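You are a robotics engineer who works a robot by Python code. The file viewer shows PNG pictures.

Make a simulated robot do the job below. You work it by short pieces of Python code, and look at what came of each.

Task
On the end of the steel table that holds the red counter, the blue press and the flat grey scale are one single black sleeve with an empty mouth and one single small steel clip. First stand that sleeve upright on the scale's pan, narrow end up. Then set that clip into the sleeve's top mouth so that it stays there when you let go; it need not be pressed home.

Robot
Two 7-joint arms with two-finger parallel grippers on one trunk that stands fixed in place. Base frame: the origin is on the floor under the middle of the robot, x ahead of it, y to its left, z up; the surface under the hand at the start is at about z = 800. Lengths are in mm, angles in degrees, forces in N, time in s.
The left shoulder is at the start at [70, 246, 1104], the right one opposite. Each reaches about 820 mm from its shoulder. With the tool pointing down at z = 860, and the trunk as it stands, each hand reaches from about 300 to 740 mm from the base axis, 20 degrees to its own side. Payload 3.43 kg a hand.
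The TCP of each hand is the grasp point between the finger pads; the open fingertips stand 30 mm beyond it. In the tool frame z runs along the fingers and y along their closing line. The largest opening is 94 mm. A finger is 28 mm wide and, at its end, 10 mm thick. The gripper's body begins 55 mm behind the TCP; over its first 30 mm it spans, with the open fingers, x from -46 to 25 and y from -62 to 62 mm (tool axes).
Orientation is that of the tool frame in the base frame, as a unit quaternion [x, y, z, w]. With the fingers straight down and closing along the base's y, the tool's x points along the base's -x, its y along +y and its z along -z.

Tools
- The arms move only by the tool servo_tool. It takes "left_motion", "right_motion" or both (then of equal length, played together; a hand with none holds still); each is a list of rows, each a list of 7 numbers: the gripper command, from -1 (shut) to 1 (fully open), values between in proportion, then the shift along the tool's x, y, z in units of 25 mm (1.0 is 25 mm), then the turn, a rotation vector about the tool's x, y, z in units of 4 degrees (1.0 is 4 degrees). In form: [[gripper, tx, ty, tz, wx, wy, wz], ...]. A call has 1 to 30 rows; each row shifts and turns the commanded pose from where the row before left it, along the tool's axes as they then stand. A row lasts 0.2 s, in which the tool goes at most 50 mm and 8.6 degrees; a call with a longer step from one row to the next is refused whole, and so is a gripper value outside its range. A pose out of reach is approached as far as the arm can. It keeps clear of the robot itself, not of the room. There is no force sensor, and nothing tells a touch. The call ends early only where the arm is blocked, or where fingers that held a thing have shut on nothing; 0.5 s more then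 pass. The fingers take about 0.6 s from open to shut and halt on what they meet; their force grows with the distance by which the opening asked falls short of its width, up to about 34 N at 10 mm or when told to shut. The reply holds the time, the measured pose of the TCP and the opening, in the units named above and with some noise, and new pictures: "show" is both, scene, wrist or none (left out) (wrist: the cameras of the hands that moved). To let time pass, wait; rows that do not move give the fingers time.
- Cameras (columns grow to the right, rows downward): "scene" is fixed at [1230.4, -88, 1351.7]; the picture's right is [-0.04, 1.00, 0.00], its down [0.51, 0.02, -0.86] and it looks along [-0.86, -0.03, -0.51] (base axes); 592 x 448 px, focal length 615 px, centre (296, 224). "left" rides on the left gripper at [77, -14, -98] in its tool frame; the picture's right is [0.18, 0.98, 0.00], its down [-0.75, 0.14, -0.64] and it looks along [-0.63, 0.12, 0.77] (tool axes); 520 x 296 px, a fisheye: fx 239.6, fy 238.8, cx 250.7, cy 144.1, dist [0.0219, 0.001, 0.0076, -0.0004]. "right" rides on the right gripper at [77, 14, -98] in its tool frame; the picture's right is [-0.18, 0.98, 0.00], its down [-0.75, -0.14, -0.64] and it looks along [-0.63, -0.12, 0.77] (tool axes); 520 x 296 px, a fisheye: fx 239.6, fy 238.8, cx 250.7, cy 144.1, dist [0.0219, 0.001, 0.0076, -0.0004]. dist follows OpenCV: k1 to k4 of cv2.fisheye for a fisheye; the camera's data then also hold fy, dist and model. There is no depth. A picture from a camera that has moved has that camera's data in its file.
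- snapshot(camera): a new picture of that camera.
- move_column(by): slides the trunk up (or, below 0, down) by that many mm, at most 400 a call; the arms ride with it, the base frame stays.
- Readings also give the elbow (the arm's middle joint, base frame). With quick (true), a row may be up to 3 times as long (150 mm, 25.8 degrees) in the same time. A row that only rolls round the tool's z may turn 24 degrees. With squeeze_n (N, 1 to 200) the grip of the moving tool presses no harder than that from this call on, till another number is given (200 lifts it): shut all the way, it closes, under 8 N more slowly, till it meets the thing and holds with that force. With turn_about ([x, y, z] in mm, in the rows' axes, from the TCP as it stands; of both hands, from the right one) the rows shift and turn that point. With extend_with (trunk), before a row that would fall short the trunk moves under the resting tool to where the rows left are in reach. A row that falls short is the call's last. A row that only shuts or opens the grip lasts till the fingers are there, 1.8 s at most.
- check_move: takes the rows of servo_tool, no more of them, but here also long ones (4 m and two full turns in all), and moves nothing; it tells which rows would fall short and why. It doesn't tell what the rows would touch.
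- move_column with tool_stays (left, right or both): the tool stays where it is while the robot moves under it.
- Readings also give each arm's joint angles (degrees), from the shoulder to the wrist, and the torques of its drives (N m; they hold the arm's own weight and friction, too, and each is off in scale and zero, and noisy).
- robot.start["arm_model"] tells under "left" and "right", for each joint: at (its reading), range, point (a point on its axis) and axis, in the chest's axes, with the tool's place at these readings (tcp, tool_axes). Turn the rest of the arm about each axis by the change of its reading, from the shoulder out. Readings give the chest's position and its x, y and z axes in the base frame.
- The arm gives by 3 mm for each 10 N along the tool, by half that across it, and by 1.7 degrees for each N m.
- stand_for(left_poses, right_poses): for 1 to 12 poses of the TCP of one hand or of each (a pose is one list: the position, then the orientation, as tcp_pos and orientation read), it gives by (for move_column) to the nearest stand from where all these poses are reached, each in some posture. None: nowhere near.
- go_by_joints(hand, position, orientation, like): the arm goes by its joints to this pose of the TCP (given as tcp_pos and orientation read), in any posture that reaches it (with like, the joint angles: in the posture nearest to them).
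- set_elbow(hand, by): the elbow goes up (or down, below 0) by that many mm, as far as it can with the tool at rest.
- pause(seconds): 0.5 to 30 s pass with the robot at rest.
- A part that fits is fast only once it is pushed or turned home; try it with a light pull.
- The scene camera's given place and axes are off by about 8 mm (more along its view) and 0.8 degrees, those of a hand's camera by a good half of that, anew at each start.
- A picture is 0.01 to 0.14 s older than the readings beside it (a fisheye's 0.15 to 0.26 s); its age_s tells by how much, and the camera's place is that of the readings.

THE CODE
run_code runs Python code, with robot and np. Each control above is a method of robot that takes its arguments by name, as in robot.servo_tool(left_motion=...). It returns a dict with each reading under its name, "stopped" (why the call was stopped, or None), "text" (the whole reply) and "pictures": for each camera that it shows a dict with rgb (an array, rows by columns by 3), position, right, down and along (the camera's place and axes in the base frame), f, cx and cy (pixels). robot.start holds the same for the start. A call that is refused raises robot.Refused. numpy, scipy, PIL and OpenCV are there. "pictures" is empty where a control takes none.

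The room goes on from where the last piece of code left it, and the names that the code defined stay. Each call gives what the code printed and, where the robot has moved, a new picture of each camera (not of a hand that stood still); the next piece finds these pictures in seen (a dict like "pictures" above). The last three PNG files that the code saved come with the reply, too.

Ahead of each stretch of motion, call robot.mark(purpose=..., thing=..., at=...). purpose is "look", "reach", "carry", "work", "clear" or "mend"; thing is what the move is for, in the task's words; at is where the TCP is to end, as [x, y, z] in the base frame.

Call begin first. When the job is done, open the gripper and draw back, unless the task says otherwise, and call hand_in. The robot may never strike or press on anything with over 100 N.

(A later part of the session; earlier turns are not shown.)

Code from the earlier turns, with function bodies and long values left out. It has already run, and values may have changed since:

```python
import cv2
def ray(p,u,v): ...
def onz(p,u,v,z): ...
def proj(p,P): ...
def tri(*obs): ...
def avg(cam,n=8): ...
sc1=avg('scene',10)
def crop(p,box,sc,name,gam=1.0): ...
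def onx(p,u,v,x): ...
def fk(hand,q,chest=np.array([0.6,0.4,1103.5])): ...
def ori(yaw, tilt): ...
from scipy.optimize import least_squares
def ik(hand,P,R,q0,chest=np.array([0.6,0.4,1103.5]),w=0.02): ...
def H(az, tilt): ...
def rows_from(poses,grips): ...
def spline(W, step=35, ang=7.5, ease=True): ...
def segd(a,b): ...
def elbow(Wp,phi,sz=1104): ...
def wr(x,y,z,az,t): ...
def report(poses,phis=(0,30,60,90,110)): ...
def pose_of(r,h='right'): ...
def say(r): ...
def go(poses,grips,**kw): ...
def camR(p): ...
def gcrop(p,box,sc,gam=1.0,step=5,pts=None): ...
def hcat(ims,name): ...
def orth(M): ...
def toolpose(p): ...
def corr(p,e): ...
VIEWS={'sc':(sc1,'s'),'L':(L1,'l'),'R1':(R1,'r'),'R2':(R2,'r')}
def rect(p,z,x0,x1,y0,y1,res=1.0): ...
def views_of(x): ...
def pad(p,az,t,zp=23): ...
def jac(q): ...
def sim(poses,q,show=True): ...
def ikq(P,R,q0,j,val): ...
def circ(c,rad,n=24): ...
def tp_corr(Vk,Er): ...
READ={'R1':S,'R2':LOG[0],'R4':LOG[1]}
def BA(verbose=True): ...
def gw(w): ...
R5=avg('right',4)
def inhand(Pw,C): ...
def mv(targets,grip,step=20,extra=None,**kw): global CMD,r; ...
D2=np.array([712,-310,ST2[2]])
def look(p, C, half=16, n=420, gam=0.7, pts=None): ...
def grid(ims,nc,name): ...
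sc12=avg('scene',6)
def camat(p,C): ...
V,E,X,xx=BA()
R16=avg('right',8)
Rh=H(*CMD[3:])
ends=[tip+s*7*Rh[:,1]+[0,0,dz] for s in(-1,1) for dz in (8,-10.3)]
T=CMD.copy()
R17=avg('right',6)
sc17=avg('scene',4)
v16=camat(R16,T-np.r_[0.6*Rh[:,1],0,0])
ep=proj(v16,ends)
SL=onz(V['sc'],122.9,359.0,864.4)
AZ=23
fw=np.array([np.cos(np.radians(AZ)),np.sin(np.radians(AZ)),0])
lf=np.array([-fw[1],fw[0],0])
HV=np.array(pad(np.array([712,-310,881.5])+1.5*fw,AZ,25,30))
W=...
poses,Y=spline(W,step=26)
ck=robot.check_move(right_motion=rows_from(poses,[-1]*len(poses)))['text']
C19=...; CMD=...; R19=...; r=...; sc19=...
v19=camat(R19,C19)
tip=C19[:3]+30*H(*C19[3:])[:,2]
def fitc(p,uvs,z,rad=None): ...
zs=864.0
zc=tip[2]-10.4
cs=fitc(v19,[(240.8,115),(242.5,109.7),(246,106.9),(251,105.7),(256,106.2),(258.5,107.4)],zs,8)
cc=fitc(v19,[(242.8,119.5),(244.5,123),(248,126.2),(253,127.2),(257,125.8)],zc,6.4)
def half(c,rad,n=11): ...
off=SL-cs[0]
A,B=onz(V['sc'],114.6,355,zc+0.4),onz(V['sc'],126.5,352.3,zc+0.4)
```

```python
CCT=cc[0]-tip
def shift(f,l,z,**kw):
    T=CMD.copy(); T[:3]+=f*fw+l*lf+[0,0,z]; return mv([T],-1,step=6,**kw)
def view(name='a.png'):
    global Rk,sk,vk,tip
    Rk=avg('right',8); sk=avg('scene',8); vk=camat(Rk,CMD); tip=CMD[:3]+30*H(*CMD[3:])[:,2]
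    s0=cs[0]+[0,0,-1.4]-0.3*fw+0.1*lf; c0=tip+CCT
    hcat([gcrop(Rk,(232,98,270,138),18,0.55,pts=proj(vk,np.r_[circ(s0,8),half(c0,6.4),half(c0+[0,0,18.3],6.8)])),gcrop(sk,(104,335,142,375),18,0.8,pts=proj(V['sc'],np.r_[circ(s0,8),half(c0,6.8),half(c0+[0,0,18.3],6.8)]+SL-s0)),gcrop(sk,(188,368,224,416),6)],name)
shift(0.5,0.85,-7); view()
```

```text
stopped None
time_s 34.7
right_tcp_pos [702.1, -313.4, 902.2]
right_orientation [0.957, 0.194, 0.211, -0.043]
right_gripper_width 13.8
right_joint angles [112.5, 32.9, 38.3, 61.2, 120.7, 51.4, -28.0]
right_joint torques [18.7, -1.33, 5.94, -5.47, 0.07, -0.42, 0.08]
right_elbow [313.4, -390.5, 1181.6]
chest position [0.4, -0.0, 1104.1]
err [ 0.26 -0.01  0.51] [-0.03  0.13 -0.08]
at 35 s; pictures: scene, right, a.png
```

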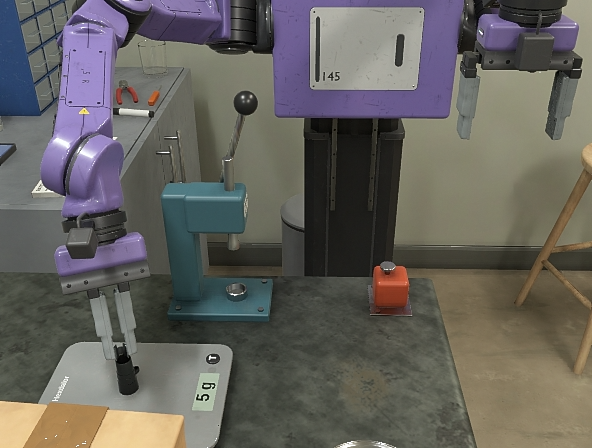

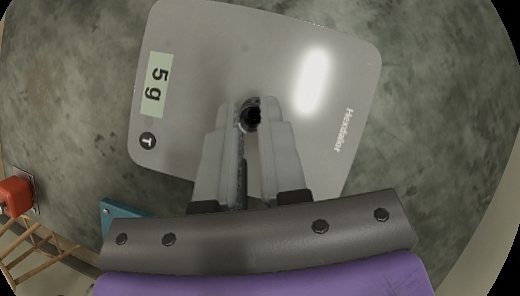

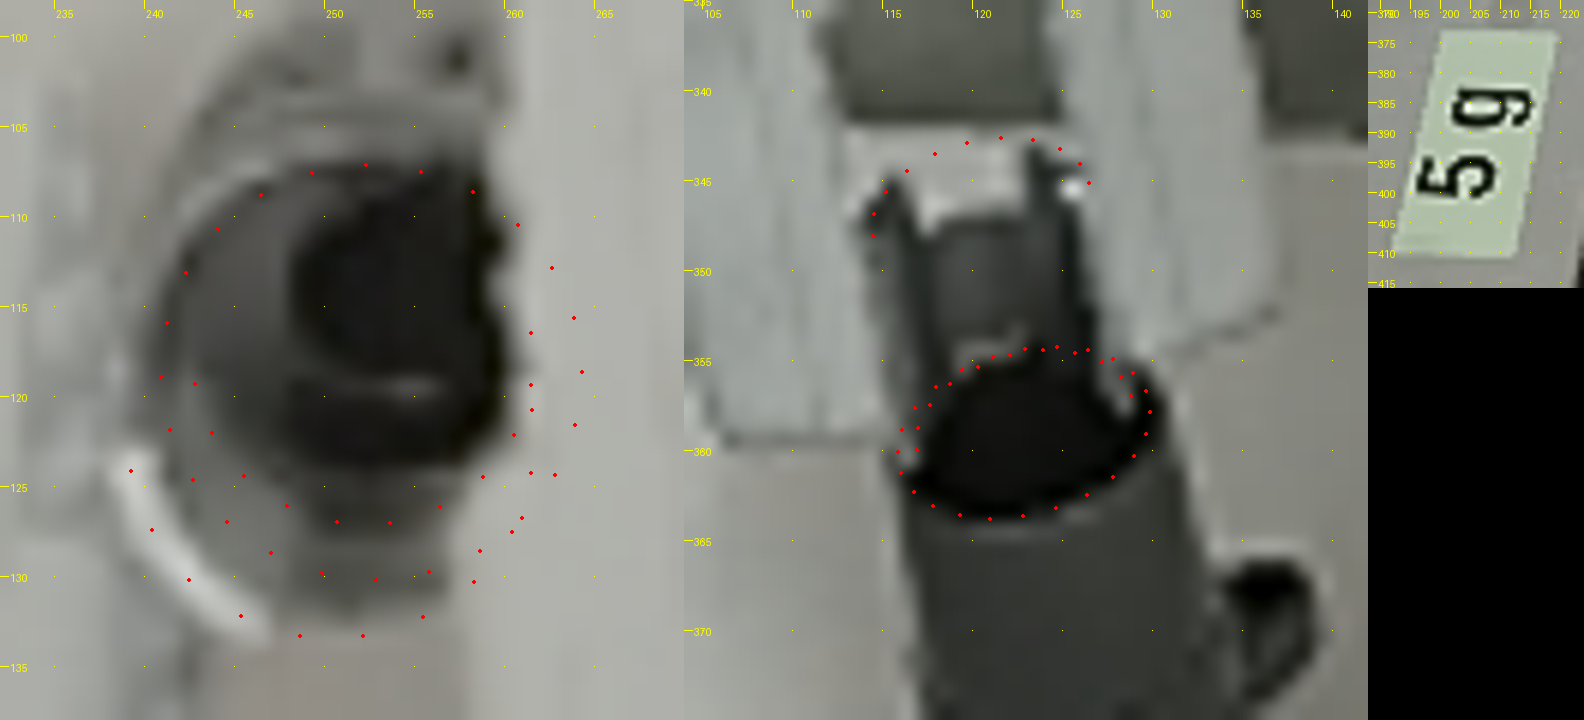

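```python
T1=CMD.copy(); T1[:3]+=0.35*lf+0.1*fw+[0,0,-0.5]; T2=T1+[0,0,-1.5,0,0]; T3=T1+[0,0,-3.5,0,0]
poses=[(t[:3],H(*t[3:])) for t in (CMD,T1,T2,T3)]
r=go(poses,-1); CMD=T3.copy(); view()
```

```text
stopped None
time_s 35.9
right_tcp_pos [702.6, -314.2, 897.0]
right_orientation [0.957, 0.194, 0.211, -0.043]
right_gripper_width 13.8
right_joint angles [112.0, 32.8, 38.4, 61.0, 120.7, 51.0, -28.0]
right_joint torques [17.78, -2.05, 6.06, -5.11, 0.1, -0.18, 0.0]
right_elbow [314.3, -387.5, 1179.5]
chest position [0.5, -0.1, 1104.0]
err [ 0.81 -1.17 -0.69] [-0.03  0.13 -0.08]
at 36 s; pictures: scene, right, a.png
```

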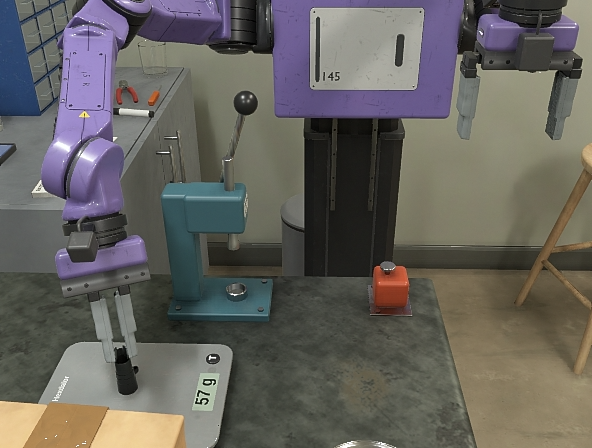

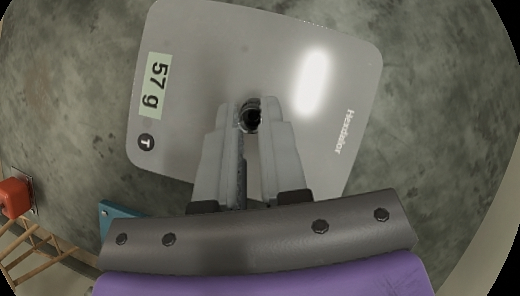

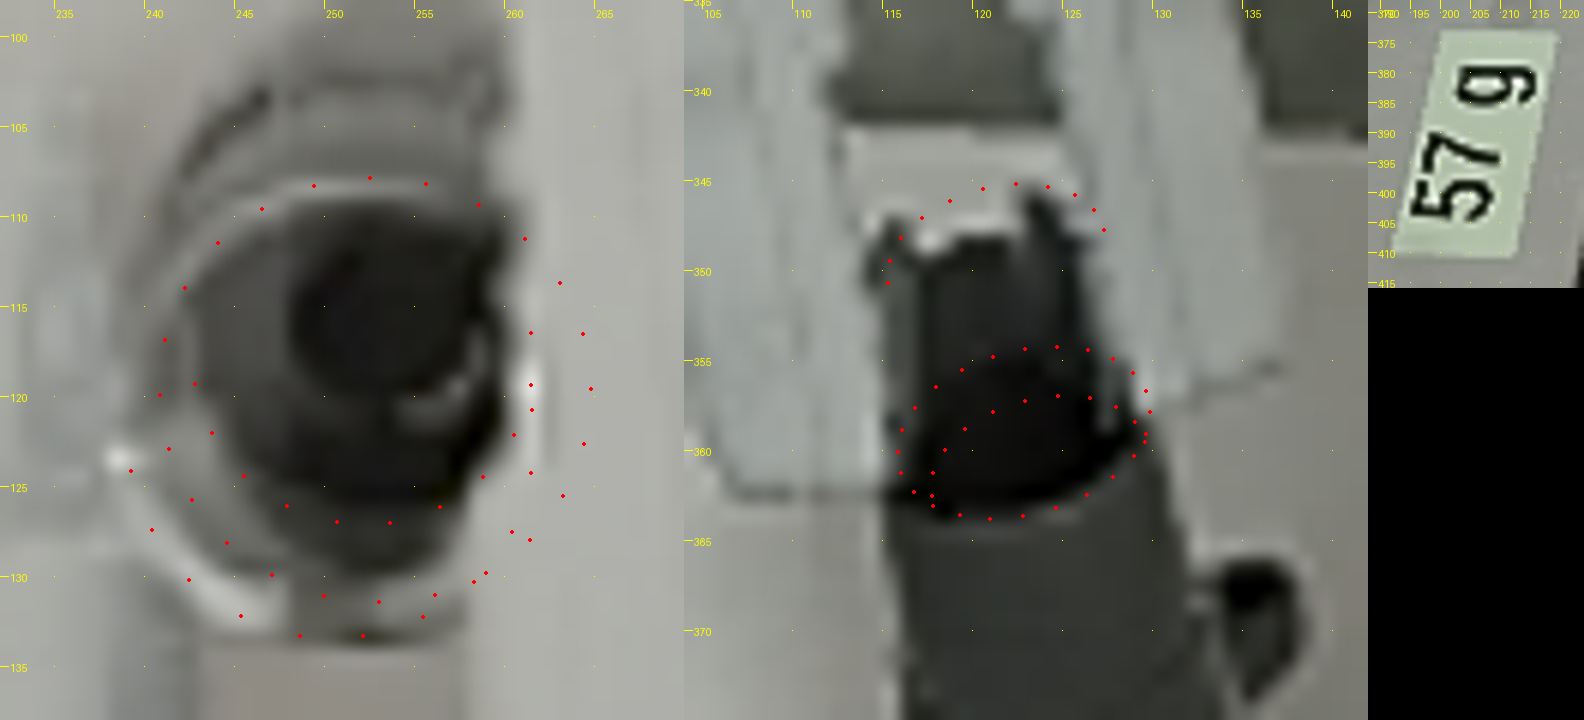

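```python
R21,s21=Rk,sk; L21=avg('left',6)
hcat([gcrop(p,(104,335,146,400),13,0.45) for p in (sc19,s21)],'a.png')
hcat([gcrop(p,(228,90,274,142),17,0.45) for p in (R19,R21)],'b.png')
hcat([gcrop(L21,(5,65,65,120),14,0.6)],'c.png')
def edges(p,v,u0,u1):
    g=p['f32'].mean(2)[v,u0:u1]; return g.round(0).astype(int)
for v in (366,372,380,388):
    print(v,edges(sc19,v,113,121),edges(s21,v,113,121),'|',edges(sc19,v,131,141),edges(s21,v,131,141))
for u in (122,126): print(u,sc19['f32'].mean(2)[391:398,u].round(),s21['f32'].mean(2)[391:398,u].round(),sc19['f32'].mean(2)[360:367,u].round(),s21['f32'].mean(2)[360:367,u].round())
```

```text
366 [124 123 137  58  29  33  34  35] [113 123  66  27  29  30  31  32] | [ 35  45  82  83  27  23  26  88 114 104] [ 41  94  82  29  19  21  69 120 103 103]
372 [125 124 128 100  53  37  33  33] [117 119 107  36  36  33  32  32] | [ 36  31  40  57  35  25  24  76 104  98] [ 30  39  51  52  23  22  65 107  99  98]
380 [127 123 122 124  97  66  38  32] [122 121 121 114  74  40  36  34] | [35 33 33 27 34 40 80 91 89 90] [32 32 34 33 39 79 94 87 89 91]
388 [131 129 124 121 124 121  50  36] [128 127 124 122 126  52  37  33] | [ 30  29  29  27  28  27  22  53 105 101] [ 28  29  28  28  28  23  52 104 101 103]
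122 [ 30.  28.  18.  64. 146. 136. 137.] [ 30.  28.  18.  62. 143. 134. 135.] [13. 12.  8.  5. 59. 37. 37.] [ 6.  6.  1. 17. 45. 36. 34.]
126 [ 28.  28.  25.  21. 111. 130. 127.] [ 28.  28.  24.  22. 121. 126. 124.] [ 9.  4. 22. 61. 42. 41. 40.] [ 0.  2. 42. 40. 36. 37. 36.]
at 36 s; pictures: a.png, b.png, c.png
```

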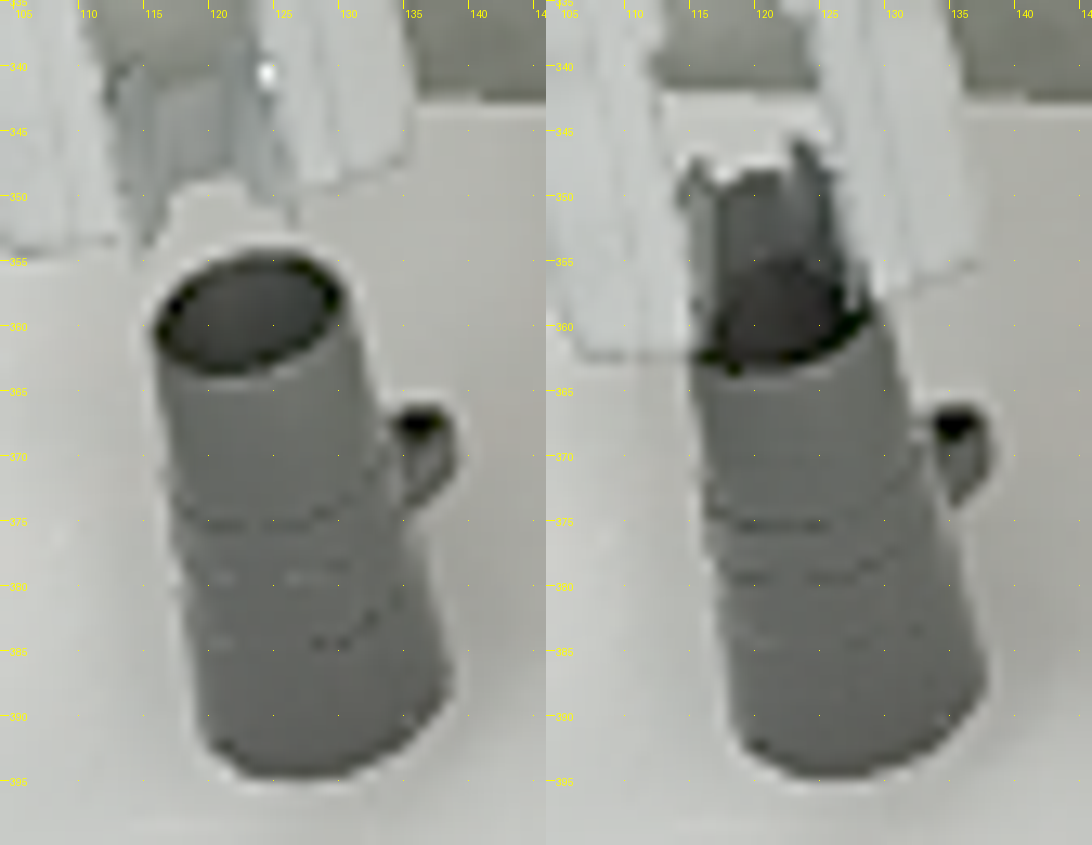

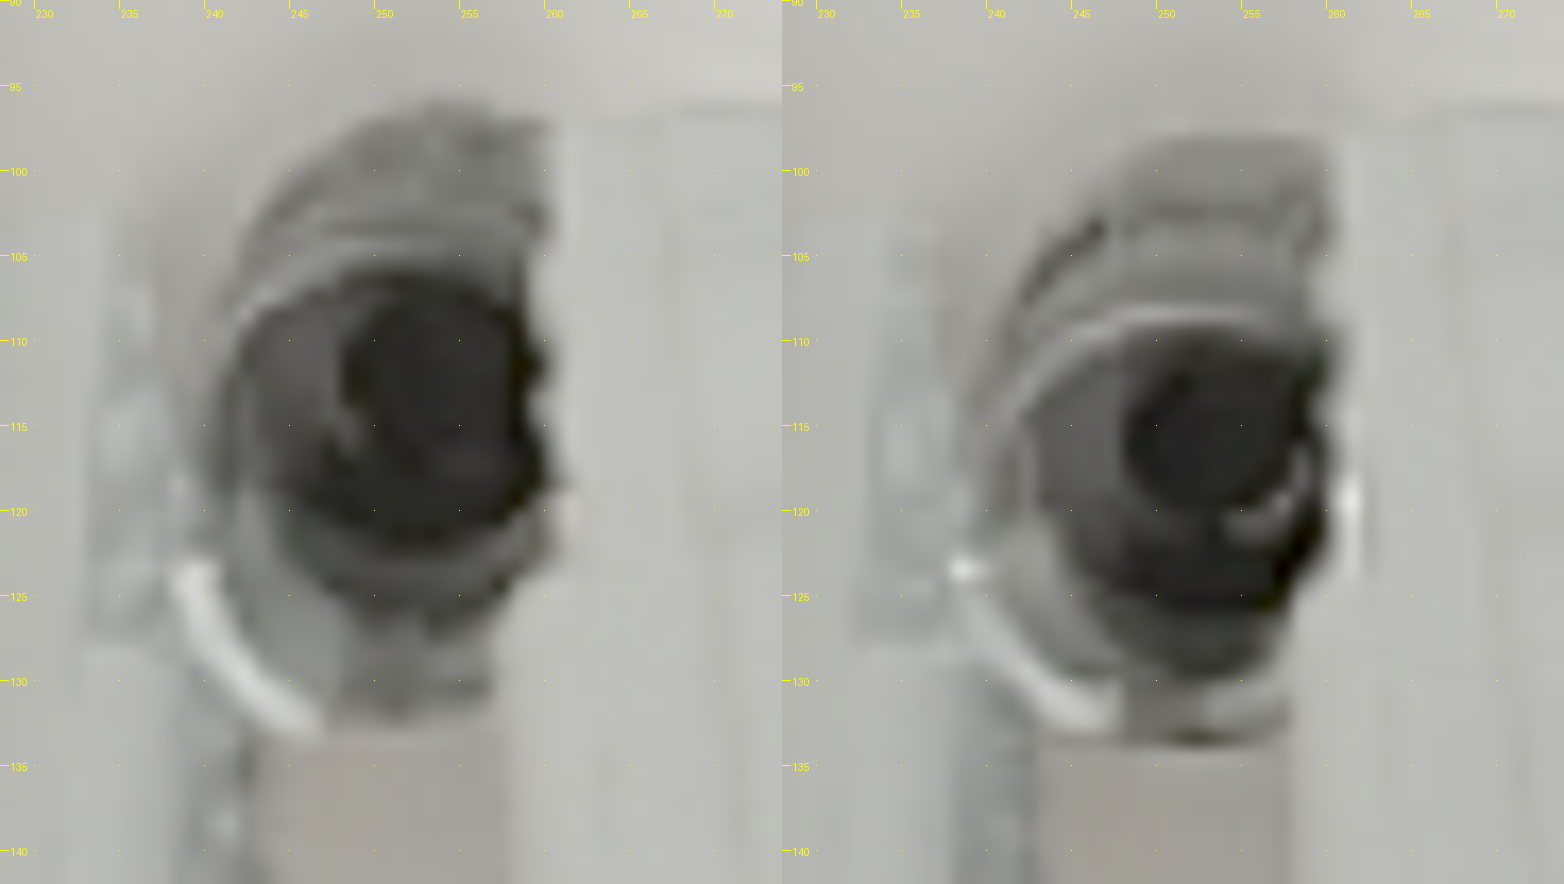

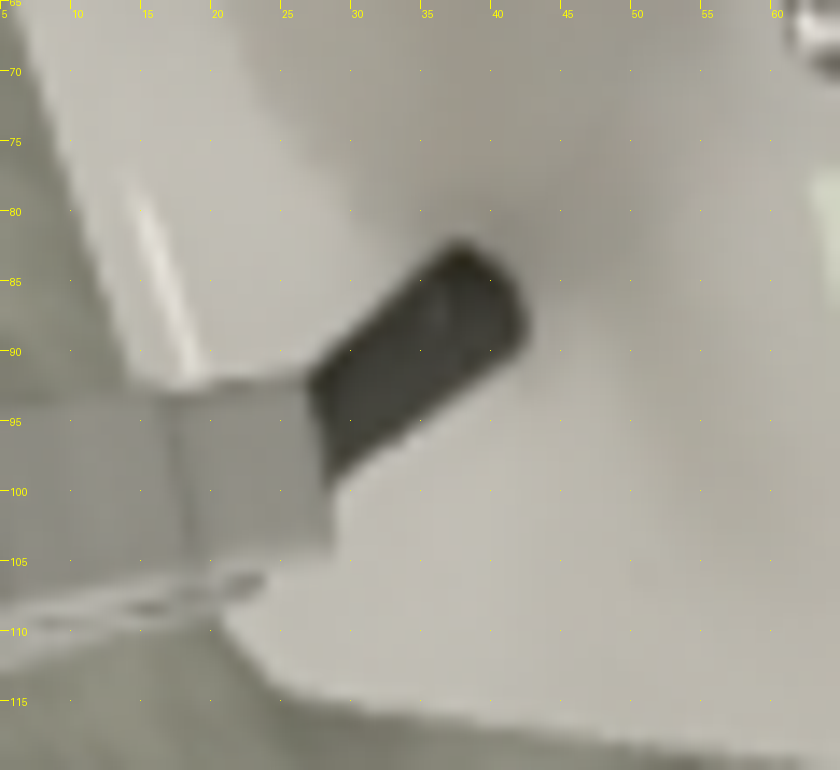

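```python
def shiftof(a,b,box):
    A=a['f32'].mean(2)[box[1]:box[3],box[0]:box[2]].astype(np.float32); B=b['f32'].mean(2)[box[1]:box[3],box[0]:box[2]].astype(np.float32)
    M=np.eye(2,3,dtype=np.float32); c,M=cv2.findTransformECC(A,B,M,cv2.MOTION_TRANSLATION,(3,100,1e-6),None,3); return M[:,2].round(2),round(c,3)
for nm,box in [('display',(190,350,225,412)),('counter',(365,255,415,320)),('press',(215,275,280,325)),('base',(112,382,145,400)),('upper',(112,365,145,378))]:
    print(nm,shiftof(sc19,s21,box),shiftof(sc12,sc19,box),shiftof(sc1,sc19,box) if nm in('counter','press') else '')
one=lambda q:{'f32':q['pictures']['scene']['rgb'].astype(float)}
print([shiftof(one(s21['all'][0]),one(q),(190,350,225,412))[0] for q in s21['all']])
```

```text
display (array([ 0.13, -0.22], dtype=float32), 0.595) (array([-0.  ,  0.03], dtype=float32), 0.946) 
counter (array([-0., -0.], dtype=float32), 1.0) (array([-0.  ,  0.03], dtype=float32), 1.0) (array([-0.01, -0.01], dtype=float32), 1.0)
press (array([ 0.06, -0.  ], dtype=float32), 0.991) (array([-0.1 ,  0.05], dtype=float32), 0.847) (array([-0.06,  0.04], dtype=float32), 0.958)
base (array([-0.87, -0.17], dtype=float32), 0.998) (array([-0.01,  0.01], dtype=float32), 0.996) 
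upper (array([-0.96, -0.01], dtype=float32), 0.996) (array([ 0.26, -0.03], dtype=float32), 0.969) 
[array([0., 0.], dtype=float32), array([-0.,  0.], dtype=float32), array([-0.,  0.], dtype=float32), array([-0.,  0.], dtype=float32), array([-0.,  0.], dtype=float32), array([-0.,  0.], dtype=float32), array([-0.,  0.], dtype=float32), array([-0., -0.], dtype=float32)]
at 36 s; pictures: none, as the robot has not moved
```

```python
def shiftof(a,b,box,init=(0,0)):
    A=a['f32'].mean(2)[box[1]:box[3],box[0]:box[2]].astype(np.float32); B=b['f32'].mean(2).astype(np.float32)
    M=np.eye(2,3,dtype=np.float32); M[:,2]=np.array(box[:2])+init
    c,M=cv2.findTransformECC(A,B,M,cv2.MOTION_TRANSLATION,(3,100,1e-6),None,3); return (M[:,2]-box[:2]).round(2),round(c,3)
Rh=H(*CMD[3:])
for nm,box,pt_ in [('body',(66,262,146,292),[25,0,-62]),('fingers',(88,292,135,335),[14,0,-10])]:
    ex=proj(V['sc'],CMD[:3]+Rh@pt_)[0]-proj(V['sc'],C19[:3]+Rh@pt_)[0]
    print(nm,'expected',ex,'seen',shiftof(sc19,s21,box,ex))
v21=camat(R21,CMD)
for nm,uv,h in [('tare',(150,138),11),('logo',(342,128),14)]:
    P=onz(v19,*uv,817); ex=proj(v21,P)[0]-uv; s=shiftof(R19,R21,(uv[0]-h,uv[1]-h,uv[0]+h,uv[1]+h),ex)
    d=P-onz(v21,*(uv+s[0]),817); print(nm,ex,s,'hand extra fw,lf',d@fw,d@lf)
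print(fitc(v21,[(242.3,114),(246,110.8),(252,109.1),(257,109.7),(259.5,110.7)],862.6,8)[0]-(cs[0]-0.3*fw+0.1*lf))
```

```text
body expected [2.81 8.18] seen (array([2.18, 8.87]), 0.969)
fingers expected [2.67 7.64] seen (array([1.91, 7.52]), 0.962)
tare [-3.85  3.08] (array([-4.44,  3.72]), 0.984) hand extra fw,lf 0.5141951451074432 -0.8377972625069364
logo [4.96 2.87] (array([4.06, 3.08]), 0.992) hand extra fw,lf 0.07445233876847784 -0.8672636570224194
[-0.64  0.02 -1.4 ]
at 36 s; pictures: none, as the robot has not moved
```

```python
foot=CMD[:3]+30*Rh[:,2]+CCT-1.9*fw; ft=Rh.T@(foot-CMD[:3]); print(ft)
Ts=[CMD.copy()]
for k in (1,2,3):
    t=25+5*k/3; Ts.append(np.r_[foot+[0,0,-2*k/3]-H(AZ,t)@ft,AZ,t])
robot.mark(purpose='work',thing='steel clip',at=[float(x) for x in Ts[-1][:3]])
r=go([(t[:3],H(*t[3:])) for t in Ts],-1); CMD=Ts[-1].copy()
R22=avg('right',8); s22=avg('scene',8)
hcat([gcrop(R22,(228,90,274,142),14,0.5),gcrop(s22,(104,335,146,400),12,0.5),gcrop(s22,(188,368,224,416),6)],'a.png')
for nm,box in [('base',(112,382,145,400)),('upper',(112,366,145,378))]: print(nm,shiftof(sc19,s22,box))
```

```text
[-7.15 -0.28 38.14]
stopped None
time_s 37.0
right_tcp_pos [699.1, -314.6, 896.3]
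right_orientation [0.947, 0.191, 0.254, -0.052]
right_gripper_width 13.8
right_joint angles [113.0, 36.9, 38.9, 66.8, 120.2, 42.8, -24.4]
right_joint torques [15.89, -1.16, 5.86, -3.52, -0.01, -0.23, 0.01]
right_elbow [302.1, -405.4, 1178.7]
chest position [0.0, -0.0, 1104.1]
err [ 0.29 -0.31  1.59] [ 0.09 -0.01 -0.17]
base (array([-0.65,  0.02]), 0.998)
upper (array([-0.74,  0.52]), 0.994)
at 37 s; pictures: scene, right, a.png
```

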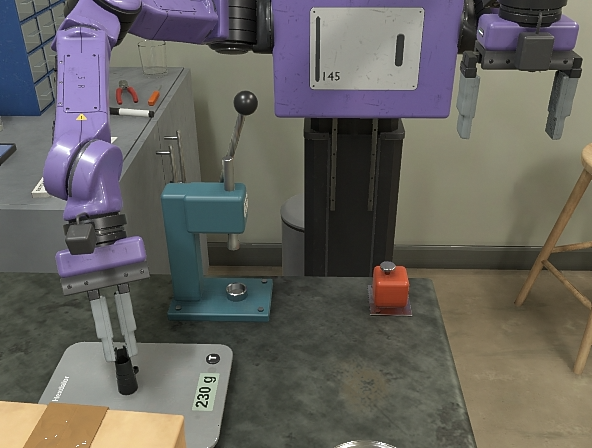

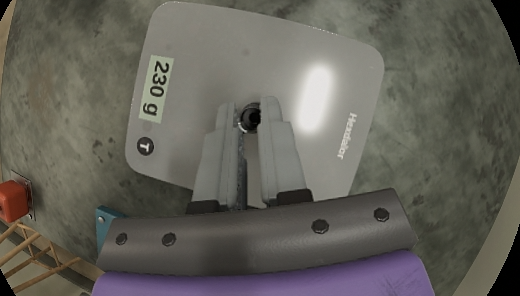

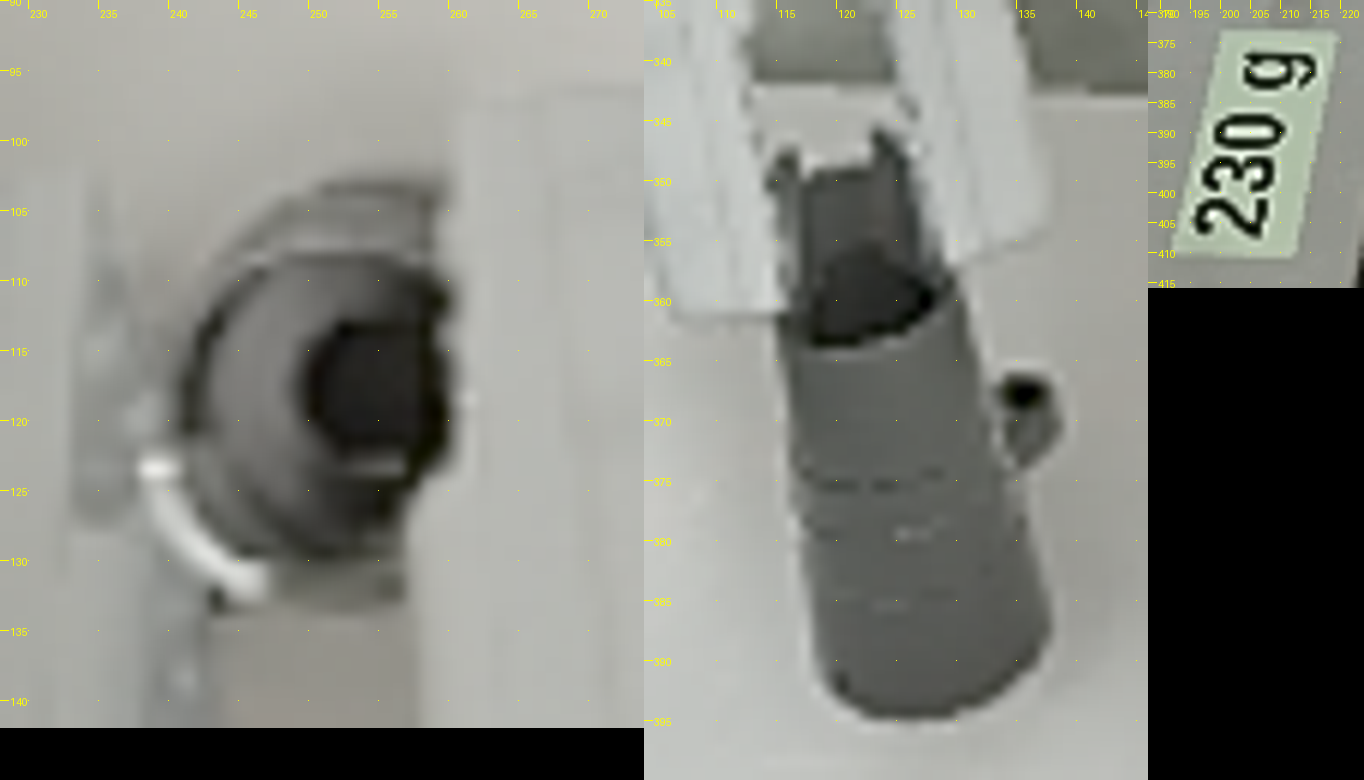

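```python
v22=camat(R22,CMD)
print('before',onz(V['sc'],119.5,341.2,0)[:0])
def height(u,v,xy):
    o,d=ray(V['sc'],u,v); t=((np.r_[xy,0]-o)@fw)/(d@fw); return o+t*d
SLn=SL+np.array([0.5,-0.8,0])
print('tabs',height(123.6,345.9,(SLn-5.9*fw)[:2]),height(115.9,347.4,(SLn-5.9*fw)[:2]),'back top',height(120,349,(SLn-6.9*fw)[:2]))
c19=SL+0.3*fw
print('at hover: tab',height(122.3,338,(c19-5.9*fw)[:2]),'back top',height(118.5,341.3,(c19-6.9*fw)[:2]))
Rh=H(*CMD[3:]); print('tip edge',[ (CMD[:3]+Rh@[x,0,30]-np.r_[SLn[:2],0])@np.stack([fw,[0,0,1]],1) for x in(0,-5,-10,-13.7)])
print('tip corner px',proj(V['sc'],[CMD[:3]+Rh@[13.7,s*7.9,30] for s in(1,-1)]))
hcat([gcrop(s21,(104,338,140,370),22,0.5),gcrop(s22,(104,338,140,370),22,0.5)],'a.png')
```

```text
before []
tabs [ 705.13 -308.4   878.62] [ 708.54 -316.42  879.2 ] back top [ 706.01 -313.03  874.51]
at hover: tab [ 705.17 -308.09  890.73] back top [ 706.13 -312.92  886.46]
tip edge [array([  0.98, 868.73]), array([ -3.35, 866.23]), array([ -7.68, 863.73]), array([-10.89, 861.88])]
tip corner px [[116.56 360.72]
 [130.62 357.17]]
at 37 s; pictures: a.png
```

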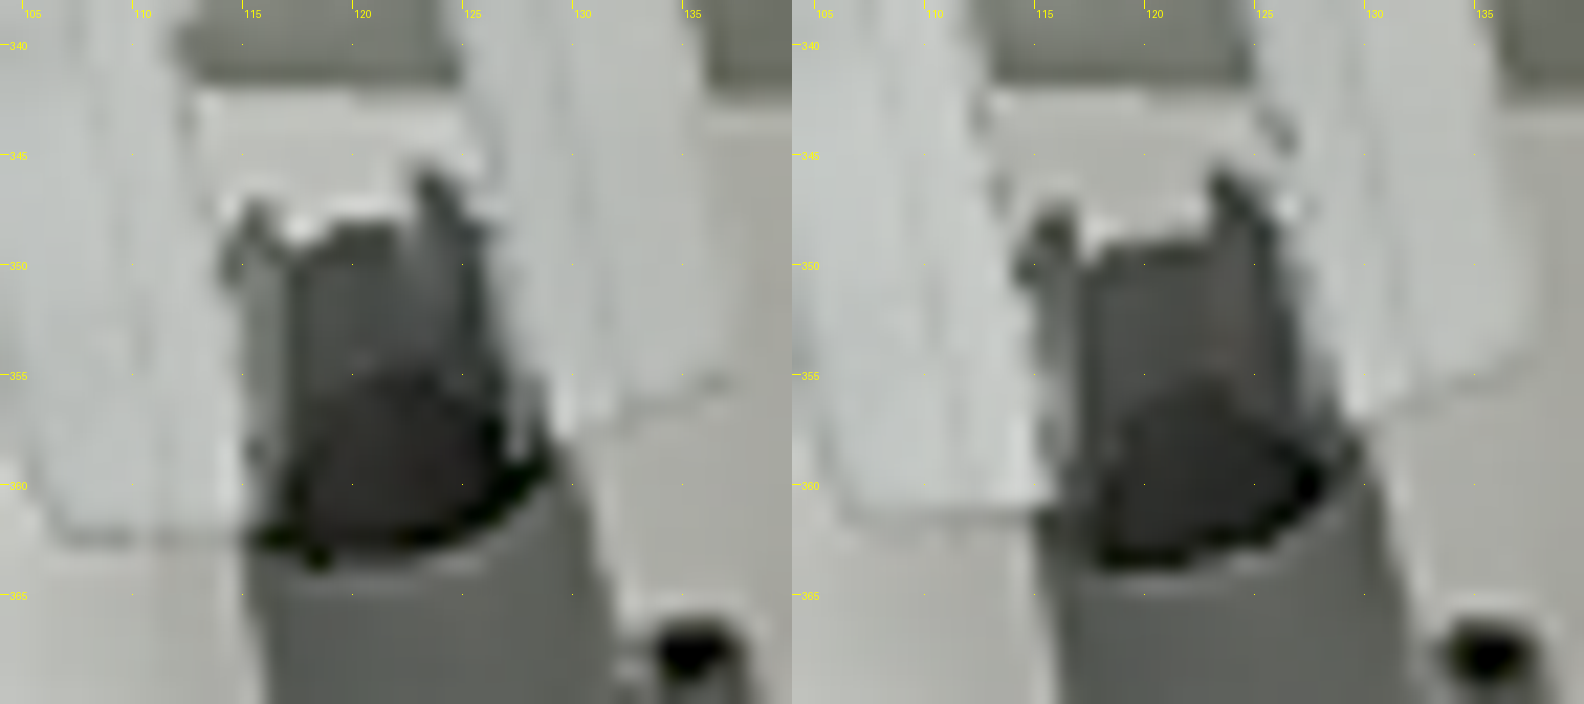

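```python
robot.mark(purpose='clear',thing='steel clip',at=[float(x) for x in CMD[:3]+[-15,-20,90]])
poses=[(CMD[:3],H(*CMD[3:]))]*2
r=go(poses,gw(30))
R23=avg('right',8); s23=avg('scene',8)
hcat([gcrop(R23,(228,90,280,142),14,0.5),gcrop(s23,(104,335,146,400),12,0.5),gcrop(s23,(188,368,224,416),6)],'a.png')
for nm,box in [('base',(112,382,145,400)),('upper',(112,366,145,378))]: print(nm,shiftof(sc19,s23,box))
```

```text
stopped None
time_s 37.5
right_tcp_pos [700.0, -314.2, 893.2]
right_orientation [0.947, 0.192, 0.254, -0.053]
right_gripper_width 29.9
right_joint angles [113.1, 37.0, 38.8, 67.2, 120.1, 42.5, -24.1]
right_joint torques [18.12, -1.01, 6.53, -4.45, 0.02, -0.29, -0.05]
right_elbow [302.6, -409.6, 1178.6]
chest position [0.5, -0.1, 1104.1]
err [ 1.19  0.09 -1.51] [ 0.17  0.01 -0.03]
base (array([-1.02,  0.07]), 0.992)
upper (array([-0.99,  0.43]), 0.973)
at 38 s; pictures: scene, right, a.png
```

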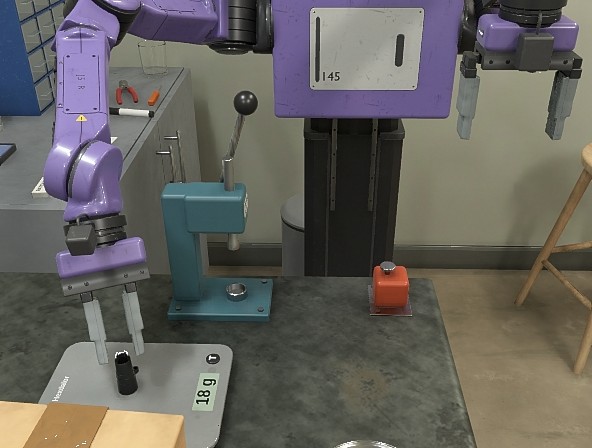

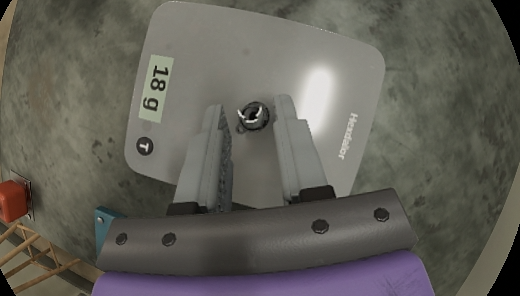

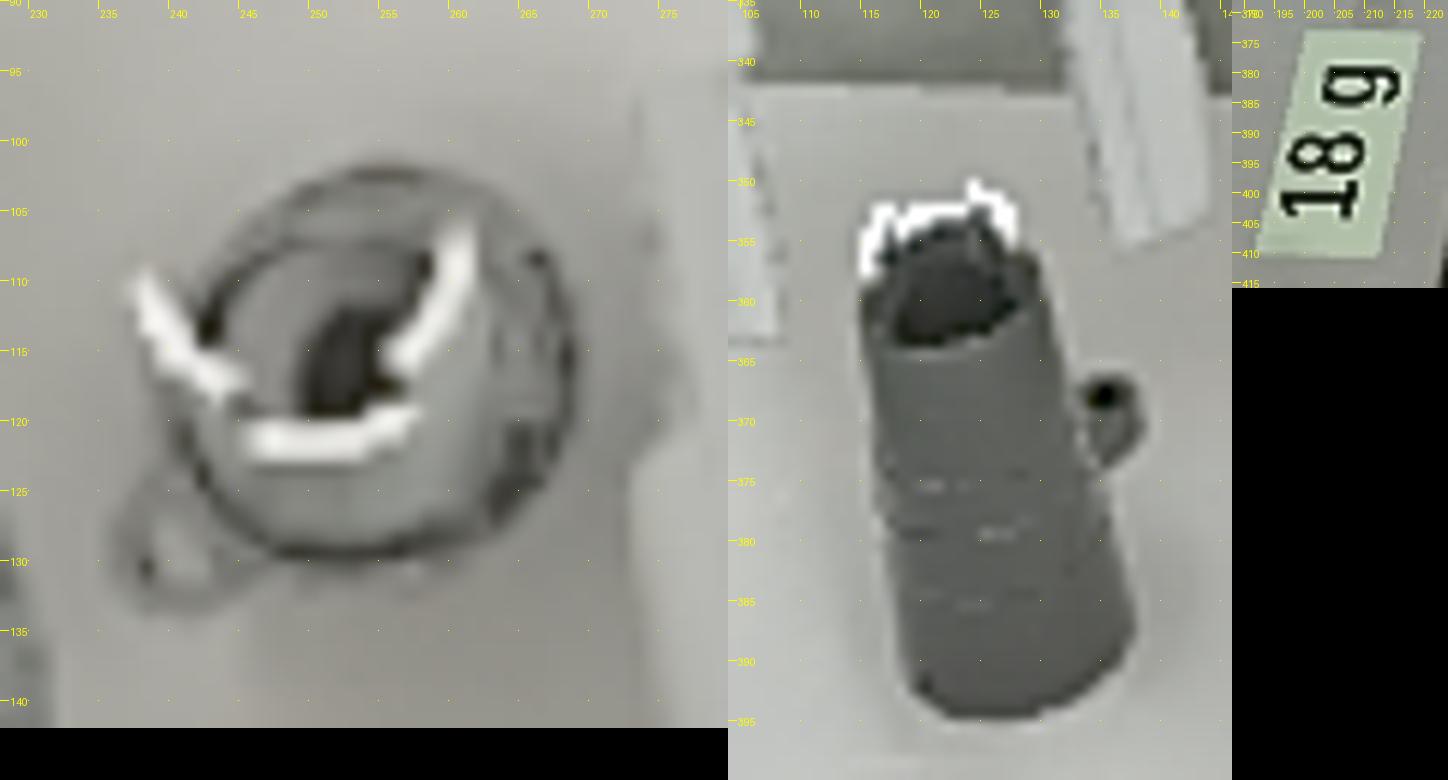

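```python
robot.pause(seconds=1.0)
R24=avg('right',8); s24=avg('scene',8); L24=avg('left',6)
hcat([gcrop(R24,(228,90,280,142),14,0.5),gcrop(s24,(104,335,146,400),12,0.5),gcrop(s24,(188,368,224,416),6)],'a.png')
hcat([gcrop(s24,(108,343,136,371),26,0.5),gcrop(L24,(5,72,55,122),14,0.6)],'b.png')
```

```text
at 39 s; pictures: scene, a.png, b.png
```

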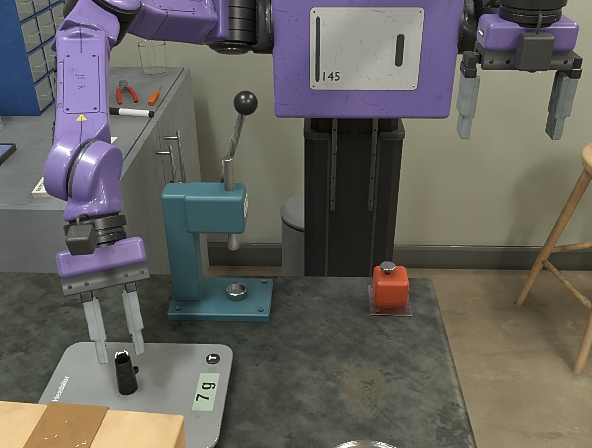

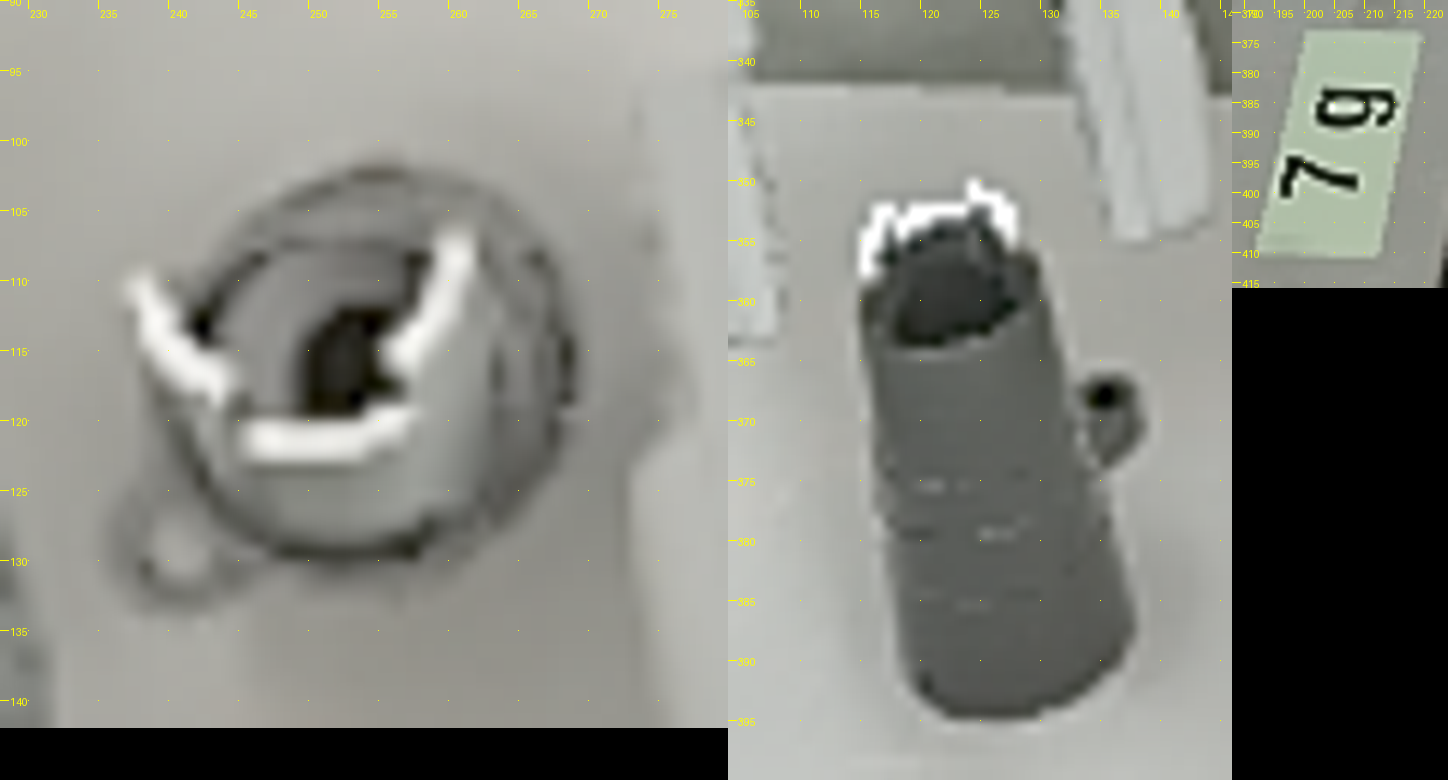

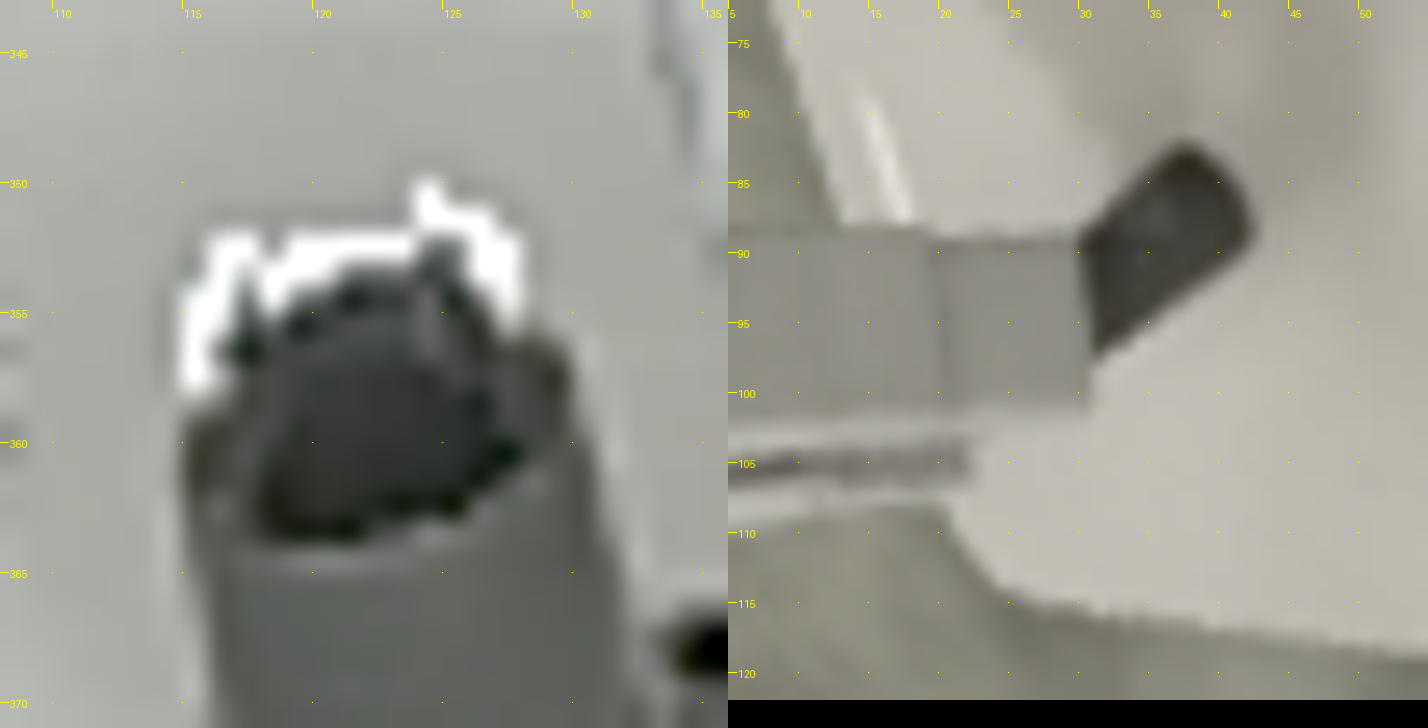

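```python
v24=camat(R24,CMD)
# tie the hand view to the scene view through the scale's landmarks
print('tare seen',onz(v24,145.0,146.3,X['tare'][2]),X['tare'])
SLn=onz(V['sc'],122.9-1.0,359.0+0.15,864.5); print('sleeve top (scene)',SLn)
sh=fitc(v24,[(241.3,114),(246,108.4),(252,106.8),(257,107.6),(251,130.6),(241,122.5)],864.5,8); print('sleeve top (hand)',sh)
v24c=dict(v24); v24c['position']=v24['position']+SLn-sh[0]
B=np.stack([fw,lf,[0,0,1]],1)
obs={'end+':((237.8,110),(127.5,355.3)),'end-':((260.8,106.8),(115.5,357.8)),'tab+':((244,117.7),(124.5,350.5)),'tab-':((256.3,116),(117.3,352.5)),'back':((251,121.5),(121.3,352.7))}
for k,(a,b) in obs.items():
    P,res=tri((v24c,*a),(V['sc'],*b)); print(k,(P-SLn)@B,res)
# same points when it stood on the table
f0=np.array([np.cos(np.radians(-25)),np.sin(np.radians(-25)),0]); B0=np.stack([f0,[-f0[1],f0[0],0],[0,0,1]],1); c0=np.array([679.4,-53.9,799.35])
for k,(a,b) in {'end+':((241.8,117.8),(344.5,374.5)),'end-':((261,111.8),(334.4,370.8)),'tab+':((247.5,124.5),(344.5,370.3)),'tab-':((259.8,121.5),(338.6,368.3)),'back':((253.5,123.7),(341,371.5))}.items():
    P,res=tri((V['R15'],*a),(V['sc'],*b)); print(k,(P-c0)@B0,res)
hcat([gcrop(R24,(232,98,272,136),20,0.8),gcrop(R5,(228,105,274,143),20,0.5)],'a.png')
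```

```text
tare seen [ 659.18 -213.53  818.35] [ 660.01 -214.57  818.35]
sleeve top (scene) [ 712.24 -310.58  864.5 ]
sleeve top (hand) (array([ 712.28, -309.03,  864.5 ]), 8, array([ 0.  ,  0.04, -0.13, -0.11, -0.19, -0.04]))
end+ [ 7.34  7.05 10.05] [np.float64(0.2), np.float64(0.2)]
end- [ 7.08 -6.75 10.51] [np.float64(0.15), np.float64(0.15)]
tab+ [ 2.19  4.27 13.63] [np.float64(0.42), np.float64(0.42)]
tab- [ 2.11 -3.53 13.33] [np.float64(0.01), np.float64(0.01)]
back [-0.98  0.63  8.92] [np.float64(0.14), np.float64(0.14)]
end+ [-0.28  6.66 17.46] [np.float64(0.05), np.float64(0.05)]
end- [ 0.33 -7.02 18.26] [np.float64(0.2), np.float64(0.2)]
tab+ [-5.75  4.12 18.62] [np.float64(0.13), np.float64(0.13)]
tab- [-6.09 -4.31 18.04] [np.float64(0.41), np.float64(0.41)]
back [-6.6  -0.14 14.15] [np.float64(0.51), np.float64(0.51)]
at 39 s; pictures: a.png
```

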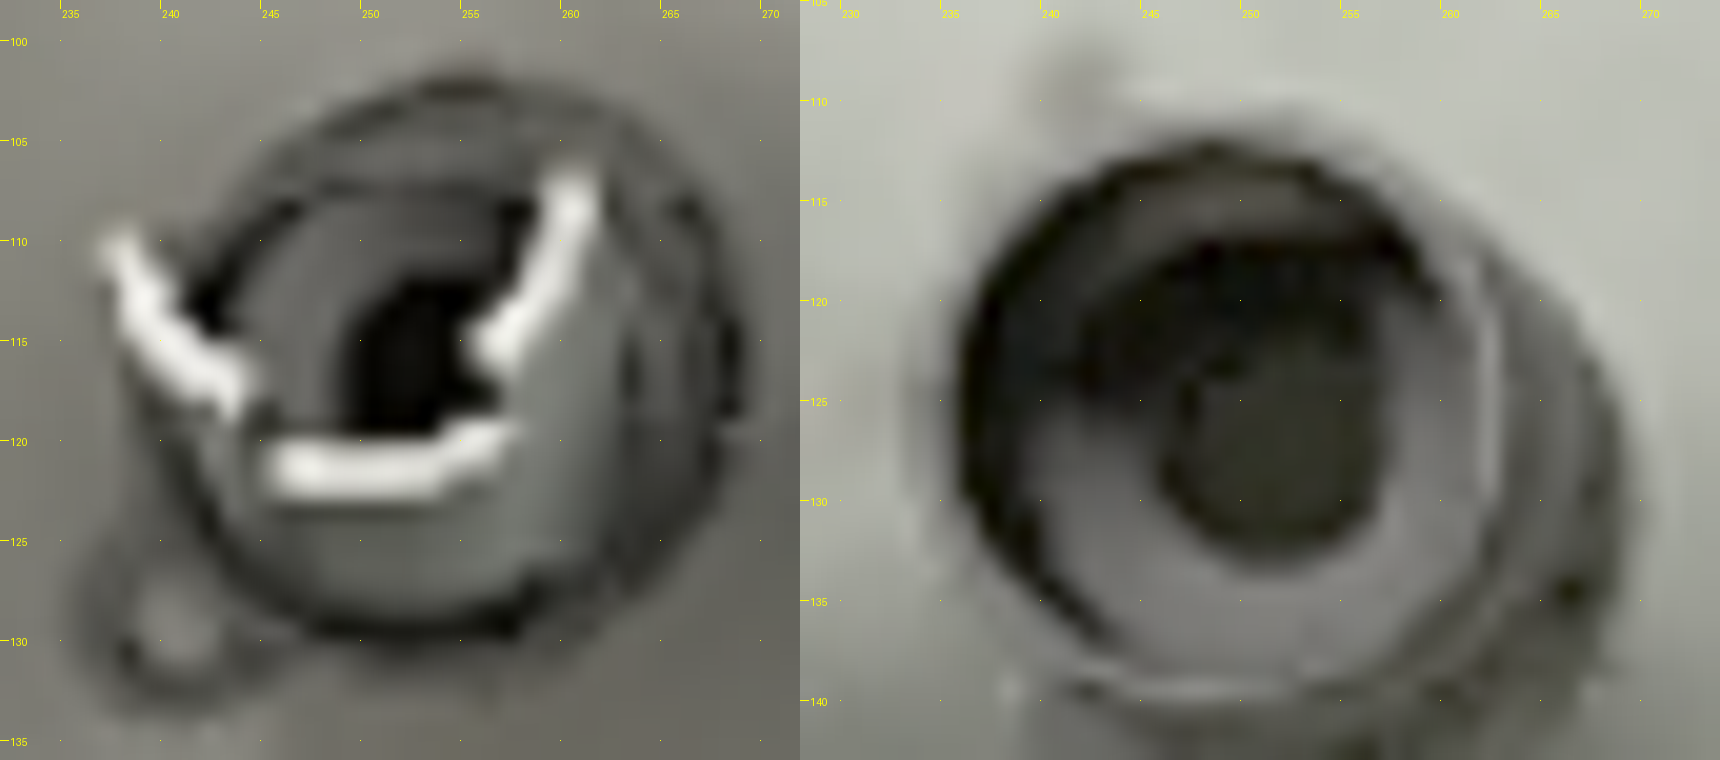

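```python
C22=CMD.copy()
def rel(vh,rimpts,scshift,obs):
    s=onz(V['sc'],122.9+scshift[0],359.0+scshift[1],864.5); sh=fitc(vh,rimpts,864.0,8); q=dict(vh); q['position']=vh['position']+s-sh[0]
    for k,(a,b) in obs.items():
        P,res=tri((q,*a),(V['sc'],*b)); print(' ',k,(P-s)@B,res[0])
print('hover'); rel(v19,[(240.8,115),(242.5,109.7),(246,106.9),(251,105.7),(256,106.2),(258.5,107.4)],(0,0),{'end+':((239.2,123.3),(124.5,340.7)),'tab+':((246,132.5),(122.2,338.3)),'back':((251.5,131.6),(118.5,341.5)),'tipL':((235.3,102),(127,349.3)),'tipR':((259.8,97.5),(113.5,353.5))})
print('21'); rel(v21,[(242.3,114),(246,110.8),(252,109.1),(257,109.7),(259.5,110.7)],(-.9,-.17),{'tab+':((247,132.5),(123.6,346.2)),'back':((252,132.7),(120,348.5)),'tipL':((235.3,102),(129,358)),'tipR':((259.8,97.5),(115.2,362.2))})
print('22'); rel(v22,[(240.9,119),(242.3,113.5),(246,109.3),(252,107.8),(257,108.6),(259.5,109.8)],(-.7,0.05),{'tab+':((246,131.7),(123.7,346.3)),'back':((252,131.5),(120,349.3)),'tipL':((235.3,102),(129.3,357.3)),'tipR':((259.8,97.5),(116,361))})
hcat([gcrop(p,(232,100,268,140),15,0.6) for p in (R19,R21,R22)],'a.png')
```

```text
hover
  end+ [ 0.86  5.77 27.01] 0.12
  tab+ [-5.63  3.36 25.81] 0.41
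  back [-6.21 -0.52 22.17] 0.42
  tipL [13.68  6.34 24.49] 0.0
  tipR [13.96 -8.68 23.53] 0.14
21
  tab+ [-4.53  3.95 14.1 ] 0.59
  back [-5.58  0.37 11.32] 0.26
  tipL [14.91  7.58 11.63] 0.03
  tipR [15.22 -7.77 10.9 ] 0.23
22
  tab+ [-5.63  4.26 13.47] 0.2
  back [-6.36  0.27  9.9 ] 0.51
  tipL [13.12  7.89 11.39] 0.04
  tipR [13.47 -7.14 11.2 ] 0.07
at 39 s; pictures: a.png
```

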